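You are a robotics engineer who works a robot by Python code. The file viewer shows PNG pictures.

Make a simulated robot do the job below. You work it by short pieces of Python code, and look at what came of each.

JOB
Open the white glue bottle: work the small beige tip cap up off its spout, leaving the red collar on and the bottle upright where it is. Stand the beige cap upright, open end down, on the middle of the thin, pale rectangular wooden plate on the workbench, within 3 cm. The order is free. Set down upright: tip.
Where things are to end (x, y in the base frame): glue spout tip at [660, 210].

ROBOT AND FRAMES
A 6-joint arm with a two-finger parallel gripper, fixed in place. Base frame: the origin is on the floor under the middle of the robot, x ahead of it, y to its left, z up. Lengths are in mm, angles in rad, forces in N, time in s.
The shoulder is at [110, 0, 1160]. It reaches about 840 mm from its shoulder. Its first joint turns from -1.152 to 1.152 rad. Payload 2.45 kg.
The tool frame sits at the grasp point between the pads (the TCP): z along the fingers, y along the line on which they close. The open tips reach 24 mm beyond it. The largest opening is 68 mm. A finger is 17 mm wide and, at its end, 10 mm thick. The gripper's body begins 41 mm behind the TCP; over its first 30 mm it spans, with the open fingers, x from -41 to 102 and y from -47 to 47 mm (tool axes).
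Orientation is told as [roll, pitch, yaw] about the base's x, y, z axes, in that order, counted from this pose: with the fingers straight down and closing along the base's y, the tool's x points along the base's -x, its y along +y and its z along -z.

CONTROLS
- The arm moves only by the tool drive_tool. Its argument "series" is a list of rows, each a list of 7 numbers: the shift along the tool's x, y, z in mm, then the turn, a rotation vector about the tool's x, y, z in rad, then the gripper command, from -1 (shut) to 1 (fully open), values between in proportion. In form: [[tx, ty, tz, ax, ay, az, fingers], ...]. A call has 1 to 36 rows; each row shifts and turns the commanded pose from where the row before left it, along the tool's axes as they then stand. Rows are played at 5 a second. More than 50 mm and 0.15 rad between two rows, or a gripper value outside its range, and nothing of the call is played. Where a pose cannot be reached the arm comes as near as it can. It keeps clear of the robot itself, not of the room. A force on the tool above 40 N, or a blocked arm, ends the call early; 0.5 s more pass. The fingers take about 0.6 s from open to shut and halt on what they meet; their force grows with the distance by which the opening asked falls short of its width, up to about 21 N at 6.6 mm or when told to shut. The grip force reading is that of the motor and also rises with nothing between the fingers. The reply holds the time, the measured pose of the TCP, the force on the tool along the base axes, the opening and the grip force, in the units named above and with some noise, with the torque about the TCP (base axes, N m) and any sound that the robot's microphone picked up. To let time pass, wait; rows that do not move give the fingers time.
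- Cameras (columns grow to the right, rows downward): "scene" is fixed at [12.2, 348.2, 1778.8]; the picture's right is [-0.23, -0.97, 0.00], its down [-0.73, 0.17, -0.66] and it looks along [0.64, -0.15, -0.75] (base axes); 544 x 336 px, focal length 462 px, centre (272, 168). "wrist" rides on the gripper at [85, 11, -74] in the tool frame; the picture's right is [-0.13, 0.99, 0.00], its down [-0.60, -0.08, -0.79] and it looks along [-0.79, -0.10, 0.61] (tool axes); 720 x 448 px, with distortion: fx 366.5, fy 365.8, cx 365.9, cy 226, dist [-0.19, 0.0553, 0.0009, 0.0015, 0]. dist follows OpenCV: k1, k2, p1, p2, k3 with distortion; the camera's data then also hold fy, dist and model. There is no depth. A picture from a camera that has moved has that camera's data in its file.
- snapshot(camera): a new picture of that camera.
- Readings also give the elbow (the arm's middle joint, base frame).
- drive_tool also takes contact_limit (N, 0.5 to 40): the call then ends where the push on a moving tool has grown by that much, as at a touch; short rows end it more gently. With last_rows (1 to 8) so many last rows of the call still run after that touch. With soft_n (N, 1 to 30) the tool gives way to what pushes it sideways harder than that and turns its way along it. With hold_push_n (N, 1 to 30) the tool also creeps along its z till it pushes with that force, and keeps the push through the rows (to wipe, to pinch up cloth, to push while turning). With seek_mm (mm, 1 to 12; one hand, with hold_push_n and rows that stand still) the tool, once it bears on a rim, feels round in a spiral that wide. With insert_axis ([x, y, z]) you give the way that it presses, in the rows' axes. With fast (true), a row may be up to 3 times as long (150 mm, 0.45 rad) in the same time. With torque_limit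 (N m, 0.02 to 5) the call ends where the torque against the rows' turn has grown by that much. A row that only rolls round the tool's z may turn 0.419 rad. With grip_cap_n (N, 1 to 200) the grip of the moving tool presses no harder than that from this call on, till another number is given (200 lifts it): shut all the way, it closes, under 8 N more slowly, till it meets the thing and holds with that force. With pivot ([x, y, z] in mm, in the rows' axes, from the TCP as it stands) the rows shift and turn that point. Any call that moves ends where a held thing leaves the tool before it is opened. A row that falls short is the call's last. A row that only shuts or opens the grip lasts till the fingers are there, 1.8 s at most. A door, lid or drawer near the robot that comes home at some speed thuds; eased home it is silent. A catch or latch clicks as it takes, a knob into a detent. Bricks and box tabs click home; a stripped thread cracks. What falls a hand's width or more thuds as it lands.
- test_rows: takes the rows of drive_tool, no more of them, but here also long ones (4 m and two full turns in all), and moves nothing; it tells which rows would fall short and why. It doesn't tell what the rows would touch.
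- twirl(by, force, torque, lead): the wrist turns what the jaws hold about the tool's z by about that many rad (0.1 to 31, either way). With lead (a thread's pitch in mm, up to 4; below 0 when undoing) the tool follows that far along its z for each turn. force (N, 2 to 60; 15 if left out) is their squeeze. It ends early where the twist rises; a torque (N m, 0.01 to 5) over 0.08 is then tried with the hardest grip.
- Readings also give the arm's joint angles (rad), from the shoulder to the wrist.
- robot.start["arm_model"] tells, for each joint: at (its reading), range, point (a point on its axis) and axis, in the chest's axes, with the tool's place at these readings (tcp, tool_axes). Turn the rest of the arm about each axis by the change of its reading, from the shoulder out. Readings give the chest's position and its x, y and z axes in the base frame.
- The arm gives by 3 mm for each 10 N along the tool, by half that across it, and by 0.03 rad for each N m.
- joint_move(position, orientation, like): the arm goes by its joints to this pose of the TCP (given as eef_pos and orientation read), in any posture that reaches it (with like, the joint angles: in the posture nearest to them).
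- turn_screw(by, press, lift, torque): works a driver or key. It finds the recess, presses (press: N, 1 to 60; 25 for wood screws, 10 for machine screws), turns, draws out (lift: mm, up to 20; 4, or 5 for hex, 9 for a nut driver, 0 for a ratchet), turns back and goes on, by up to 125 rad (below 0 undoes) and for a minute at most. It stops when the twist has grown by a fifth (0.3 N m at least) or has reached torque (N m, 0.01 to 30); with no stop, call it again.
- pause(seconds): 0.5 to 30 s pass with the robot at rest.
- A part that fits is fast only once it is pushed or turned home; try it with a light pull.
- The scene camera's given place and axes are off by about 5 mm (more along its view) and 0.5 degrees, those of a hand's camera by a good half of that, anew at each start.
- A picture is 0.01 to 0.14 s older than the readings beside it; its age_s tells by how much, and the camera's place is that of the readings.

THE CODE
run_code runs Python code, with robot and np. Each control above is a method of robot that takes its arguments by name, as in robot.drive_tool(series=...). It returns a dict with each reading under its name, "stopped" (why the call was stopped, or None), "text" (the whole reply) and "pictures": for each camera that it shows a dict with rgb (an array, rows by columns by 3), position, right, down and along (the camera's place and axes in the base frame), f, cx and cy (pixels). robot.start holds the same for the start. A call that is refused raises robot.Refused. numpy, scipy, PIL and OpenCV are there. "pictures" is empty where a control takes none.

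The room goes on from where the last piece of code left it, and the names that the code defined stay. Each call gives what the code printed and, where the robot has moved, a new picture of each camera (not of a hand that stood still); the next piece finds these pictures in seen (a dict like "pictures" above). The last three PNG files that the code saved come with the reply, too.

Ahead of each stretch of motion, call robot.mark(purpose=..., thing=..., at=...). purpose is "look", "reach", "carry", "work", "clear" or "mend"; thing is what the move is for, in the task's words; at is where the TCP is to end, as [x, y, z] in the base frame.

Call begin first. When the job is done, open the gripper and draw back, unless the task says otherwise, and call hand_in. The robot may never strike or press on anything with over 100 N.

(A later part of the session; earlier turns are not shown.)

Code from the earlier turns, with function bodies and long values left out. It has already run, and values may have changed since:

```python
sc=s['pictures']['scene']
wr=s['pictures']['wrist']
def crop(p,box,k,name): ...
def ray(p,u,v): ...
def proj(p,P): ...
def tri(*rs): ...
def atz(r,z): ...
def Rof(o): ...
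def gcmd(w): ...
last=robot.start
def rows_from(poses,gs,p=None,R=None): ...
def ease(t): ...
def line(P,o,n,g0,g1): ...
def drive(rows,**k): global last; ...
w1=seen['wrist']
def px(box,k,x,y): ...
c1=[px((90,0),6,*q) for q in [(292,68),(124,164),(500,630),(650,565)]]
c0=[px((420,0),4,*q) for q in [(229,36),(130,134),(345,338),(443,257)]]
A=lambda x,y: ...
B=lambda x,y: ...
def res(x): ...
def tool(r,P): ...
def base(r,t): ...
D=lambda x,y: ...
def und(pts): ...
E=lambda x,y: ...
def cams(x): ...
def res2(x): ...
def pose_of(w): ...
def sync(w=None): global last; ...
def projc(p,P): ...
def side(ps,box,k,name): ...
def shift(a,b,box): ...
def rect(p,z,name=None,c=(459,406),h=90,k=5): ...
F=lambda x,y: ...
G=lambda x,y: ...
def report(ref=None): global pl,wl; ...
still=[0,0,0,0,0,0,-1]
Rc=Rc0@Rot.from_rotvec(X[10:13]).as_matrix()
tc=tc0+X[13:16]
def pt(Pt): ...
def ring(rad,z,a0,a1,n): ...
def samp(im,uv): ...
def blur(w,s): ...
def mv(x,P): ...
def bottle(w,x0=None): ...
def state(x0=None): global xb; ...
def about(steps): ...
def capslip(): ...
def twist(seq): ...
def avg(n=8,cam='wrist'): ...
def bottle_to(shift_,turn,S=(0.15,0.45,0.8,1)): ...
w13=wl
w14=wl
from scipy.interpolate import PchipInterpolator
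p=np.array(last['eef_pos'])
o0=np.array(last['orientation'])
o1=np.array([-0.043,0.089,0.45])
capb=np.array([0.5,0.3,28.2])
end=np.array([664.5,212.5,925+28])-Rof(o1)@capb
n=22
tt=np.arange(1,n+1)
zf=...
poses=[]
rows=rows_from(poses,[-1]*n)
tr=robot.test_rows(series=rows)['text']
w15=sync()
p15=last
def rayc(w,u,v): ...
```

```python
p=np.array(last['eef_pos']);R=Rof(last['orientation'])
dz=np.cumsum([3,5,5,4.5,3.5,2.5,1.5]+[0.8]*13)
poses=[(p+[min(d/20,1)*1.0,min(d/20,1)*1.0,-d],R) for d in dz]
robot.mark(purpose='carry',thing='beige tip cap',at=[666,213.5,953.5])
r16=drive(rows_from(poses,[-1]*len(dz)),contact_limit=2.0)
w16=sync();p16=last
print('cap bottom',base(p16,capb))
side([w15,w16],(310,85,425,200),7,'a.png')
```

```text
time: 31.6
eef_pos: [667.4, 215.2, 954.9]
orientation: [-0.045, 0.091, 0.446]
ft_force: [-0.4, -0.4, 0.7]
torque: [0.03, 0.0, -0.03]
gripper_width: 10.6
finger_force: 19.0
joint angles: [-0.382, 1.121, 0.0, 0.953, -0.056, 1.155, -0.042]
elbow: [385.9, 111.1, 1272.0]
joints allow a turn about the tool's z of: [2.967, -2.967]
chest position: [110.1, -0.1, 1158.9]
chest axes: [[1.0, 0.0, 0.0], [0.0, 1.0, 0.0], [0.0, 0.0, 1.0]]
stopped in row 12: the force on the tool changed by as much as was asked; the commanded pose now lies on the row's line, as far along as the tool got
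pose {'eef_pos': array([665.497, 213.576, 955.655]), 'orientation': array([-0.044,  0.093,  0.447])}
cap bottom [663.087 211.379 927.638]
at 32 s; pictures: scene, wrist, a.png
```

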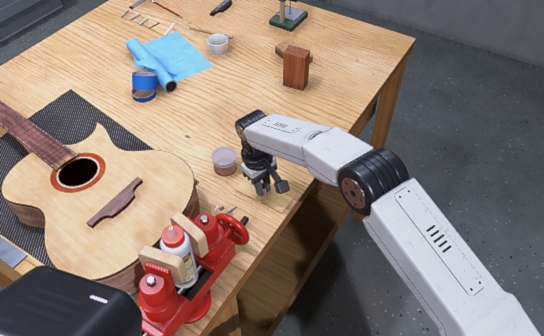

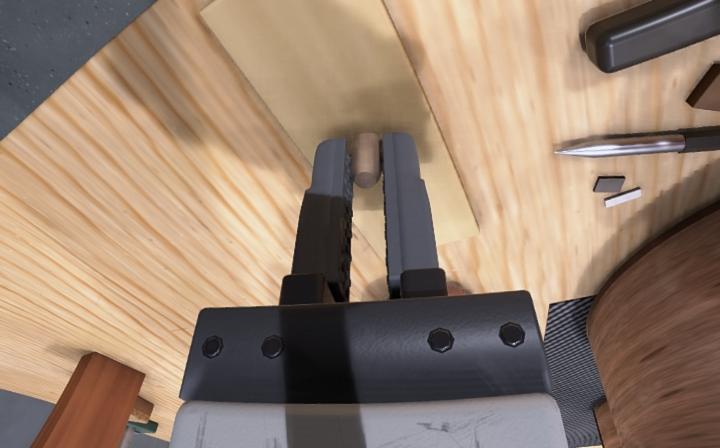

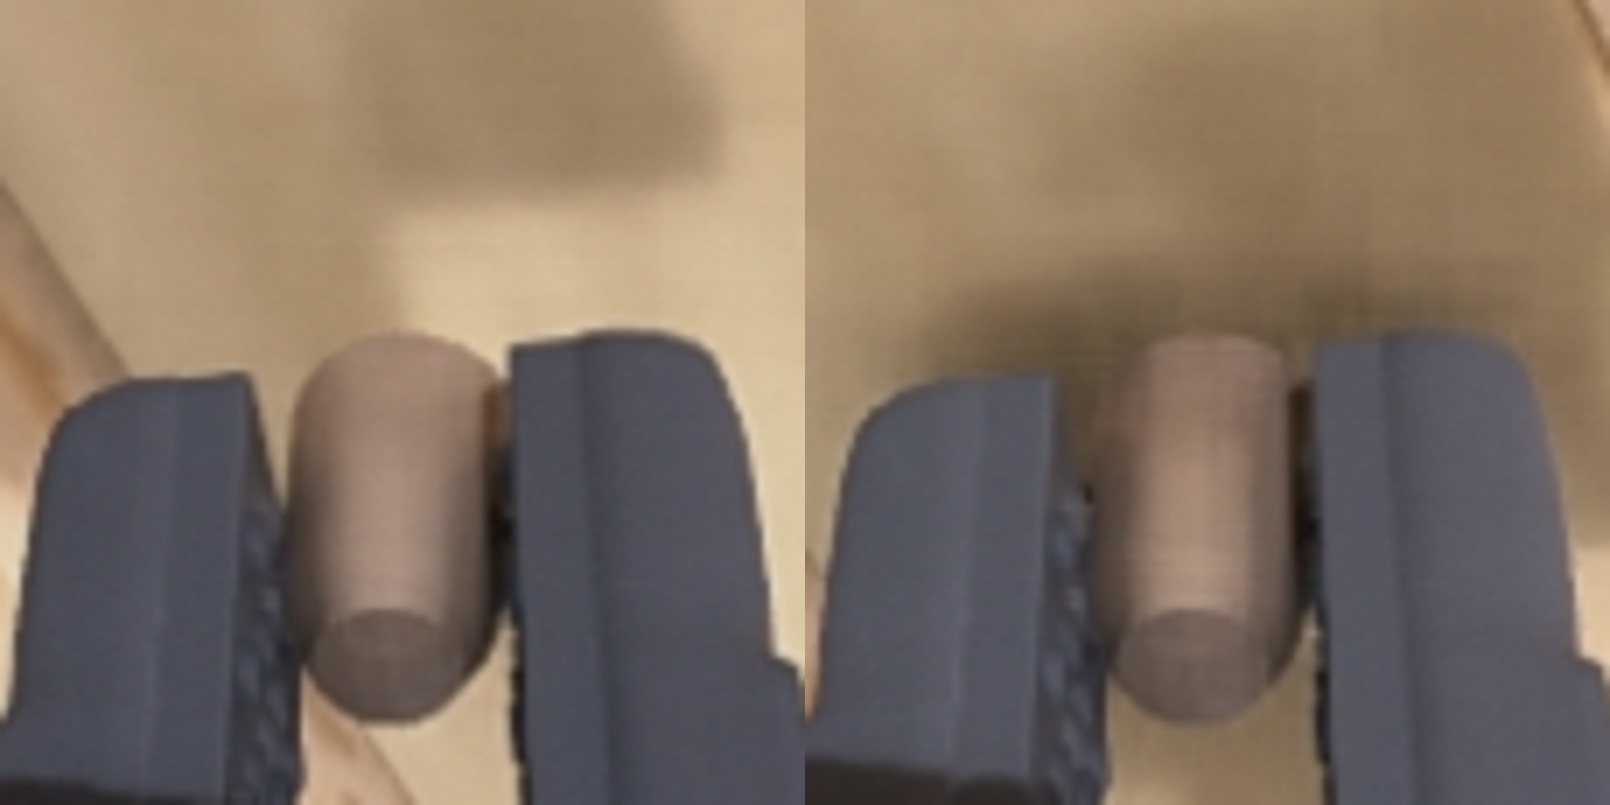

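```python
q=robot.pause(seconds=0.6);print(q['mean force'],q['eef_pos'])
w16=sync()
print(tri(rayc(w16,479,234),rayc(w1,*c1[3]),rayc(wr,*c0[3])),tri(rayc(w16,200,13),rayc(w1,*c1[1]),rayc(wr,*c0[1])))
print('cap bottom',base(last,capb))
```

```text
[0.01, -0.2, 0.5] [667.4, 215.1, 954.9]
pose {'eef_pos': array([665.521, 213.561, 955.673]), 'orientation': array([-0.044,  0.093,  0.447])}
(array([692.581, 273.958, 925.284]), [0.72, 0.21, 0.55]) (array([634.164, 149.655, 927.221]), [0.56, 0.5, 0.18])
cap bottom [663.118 211.361 927.656]
at 32 s; pictures: scene, wrist
```

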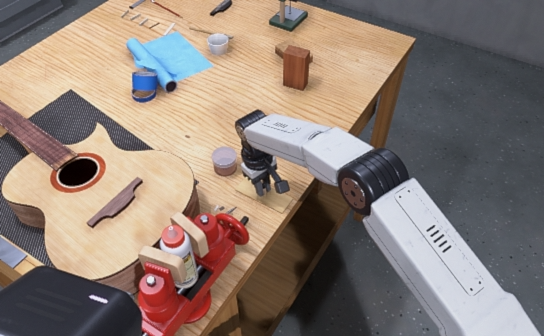

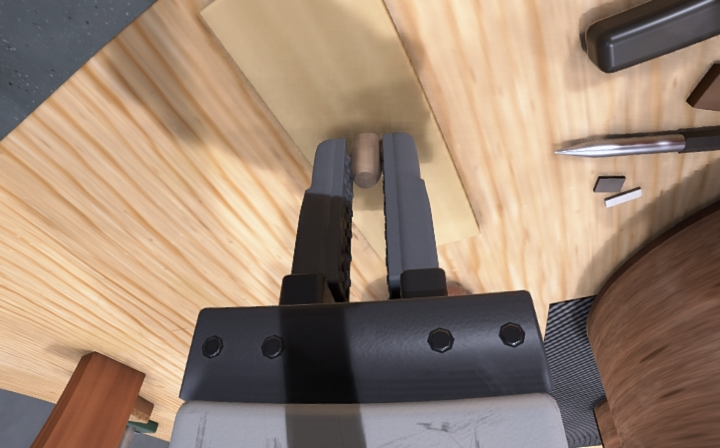

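```python
p=np.array(last['eef_pos']);R=Rof(last['orientation'])
back=-np.array([np.cos(0.45),np.sin(0.45),0])
ups=[0,0,0,0,4,13,27,45,64,81,93,98];bk=[0,0,0,0,0,0,2,8,18,29,37,40]
ws=[14,18,26,36,44,52,60,68,68,68,68,68]
poses=[(p+[0,0,u]+back*b,R) for u,b in zip(ups,bk)]
robot.mark(purpose='clear',thing='beige tip cap',at=[float(v) for v in poses[-1][0]])
r17=drive(rows_from(poses,[gcmd(w) for w in ws]))
w17=sync(avg(4));p17=last;s17=avg(6,'scene')
ub=projc(p17,[663.1,211.4,927.6]);ut=projc(p17,[663.1,211.4,946.7]);print(ub,ut)
bx=(int(ub[0])-50,max(int(ub[1])-35,0));print(bx)
crop(w17,(bx[0],bx[1],bx[0]+100,bx[1]+90),9,'a.png')
side([sc,s17],(120,130,320,336),4,'b.png')
```

```text
time: 35.4
eef_pos: [629.4, 197.7, 1053.1]
orientation: [-0.045, 0.091, 0.446]
ft_force: [1.0, 0.6, 1.3]
torque: [0.0, 0.0, 0.02]
gripper_width: 67.9
finger_force: 0.0
joint angles: [-0.38, 0.817, 0.0, 1.216, -0.056, 1.197, -0.047]
elbow: [340.4, 91.9, 1353.8]
joints allow a turn about the tool's z of: [2.967, -2.967]
chest position: [110.1, -0.1, 1158.9]
chest axes: [[1.0, 0.0, 0.0], [0.0, 1.0, 0.0], [0.0, 0.0, 1.0]]
pose {'eef_pos': array([ 628.913,  198.549, 1052.883]), 'orientation': array([-0.044,  0.092,  0.447])}
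[380.618 108.522] [379.664 124.702]
(330, 73)
at 35 s; pictures: scene, wrist, a.png, b.png
```

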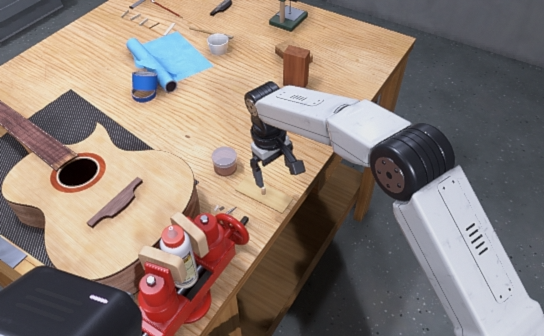

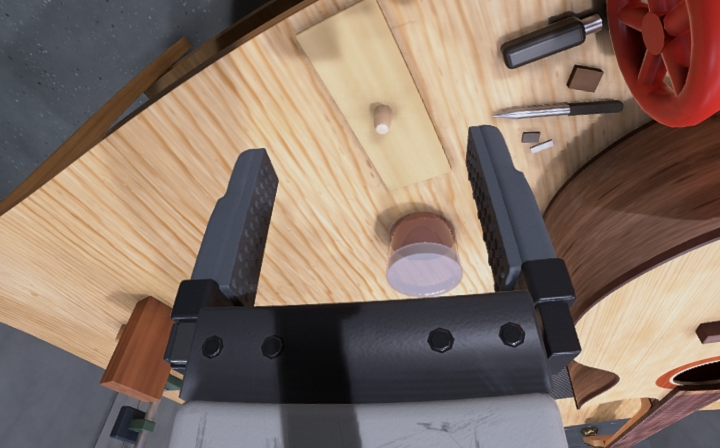

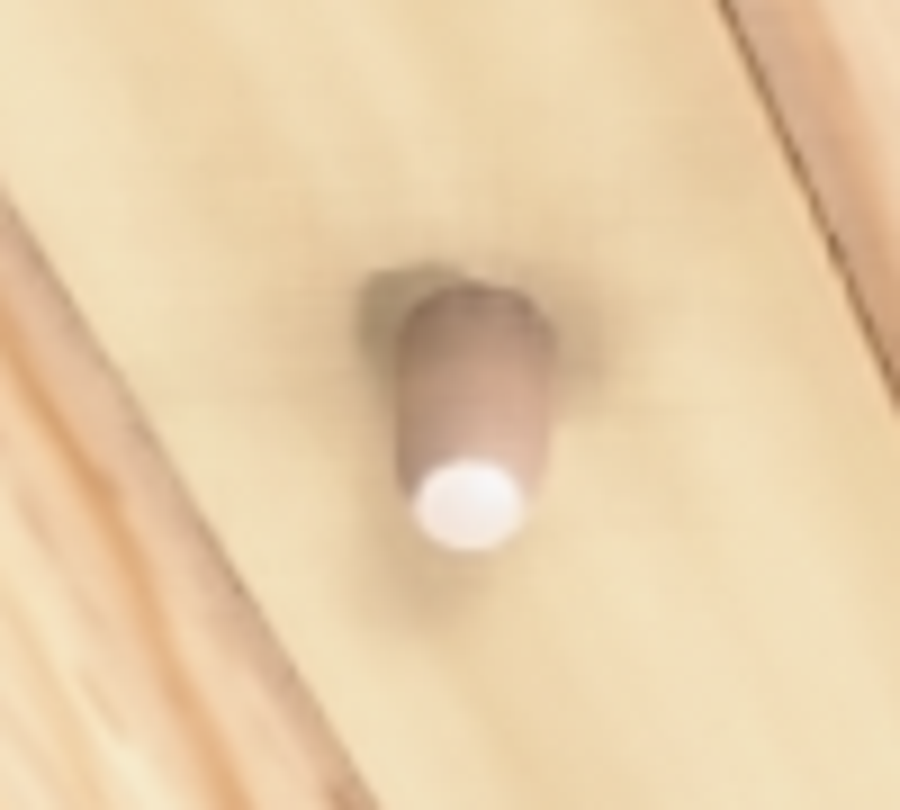

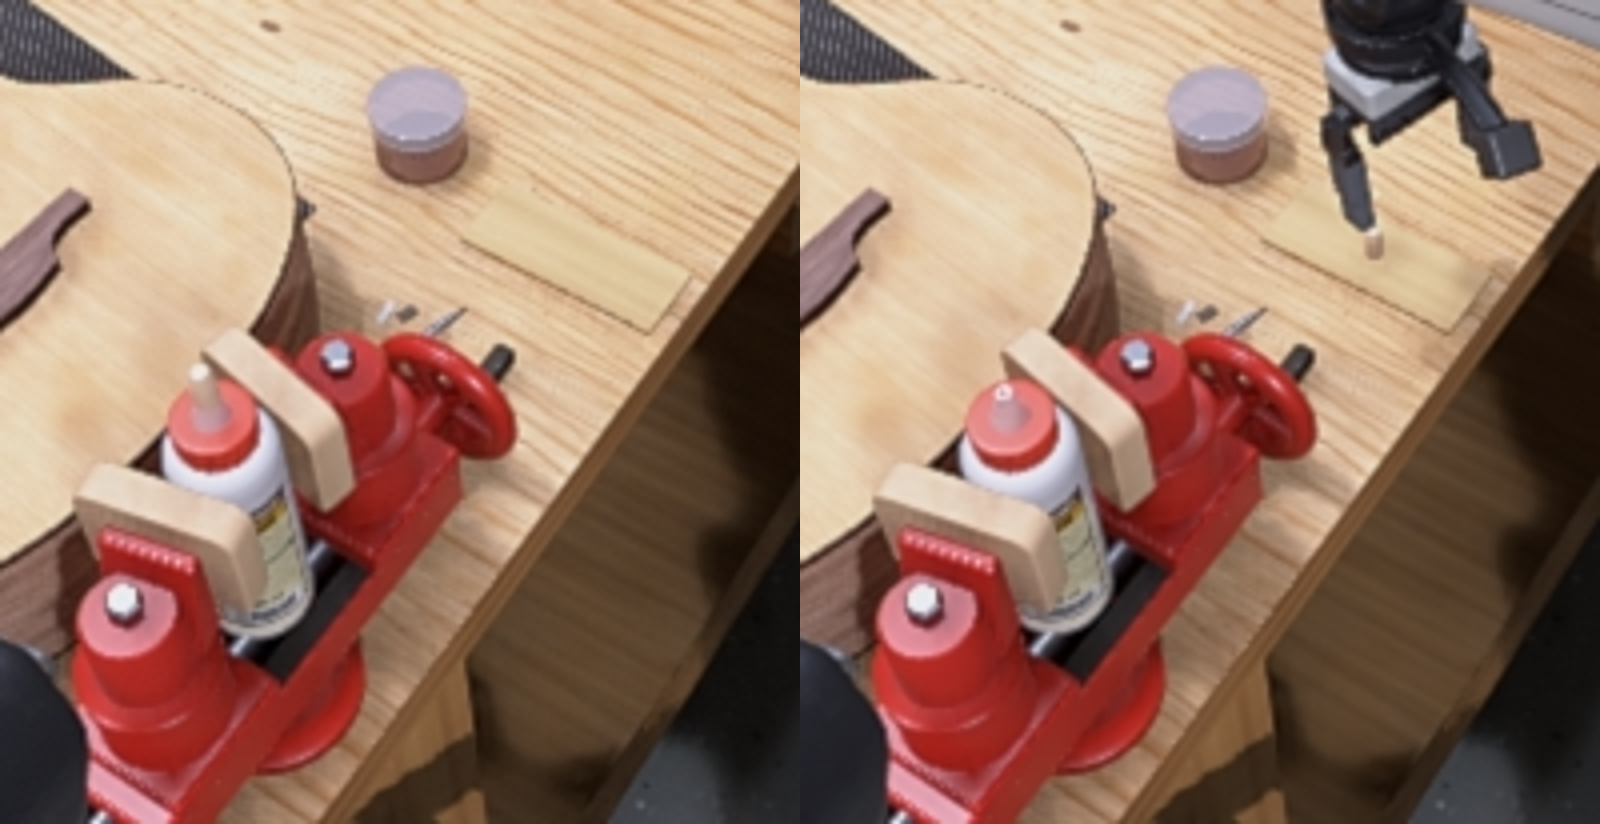

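```python
cb=atz(rayc(w17,*px(bx,9,476,350)),926.5);ct=atz(rayc(w17,*px(bx,9,470,505)),945.7)
mid=np.mean([atz(rayc(w17,*q),926.5) for q in [(296,36),(450,171)]],0)
print('cap foot',cb,'cap top',ct,'plate middle',mid,'off',np.linalg.norm((cb-mid)[:2]),'from given',np.linalg.norm(cb[:2]-[660,210]))
```

```text
cap foot [665.235 213.318 926.5  ] cap top [665.812 213.632 945.7  ] plate middle [664.194 212.98  926.5  ] off 1.0940828900746582 from given 6.197951171237962
at 35 s; pictures: none, as the robot has not moved
```

Request:
hand_in()

```text
Handed in.
```

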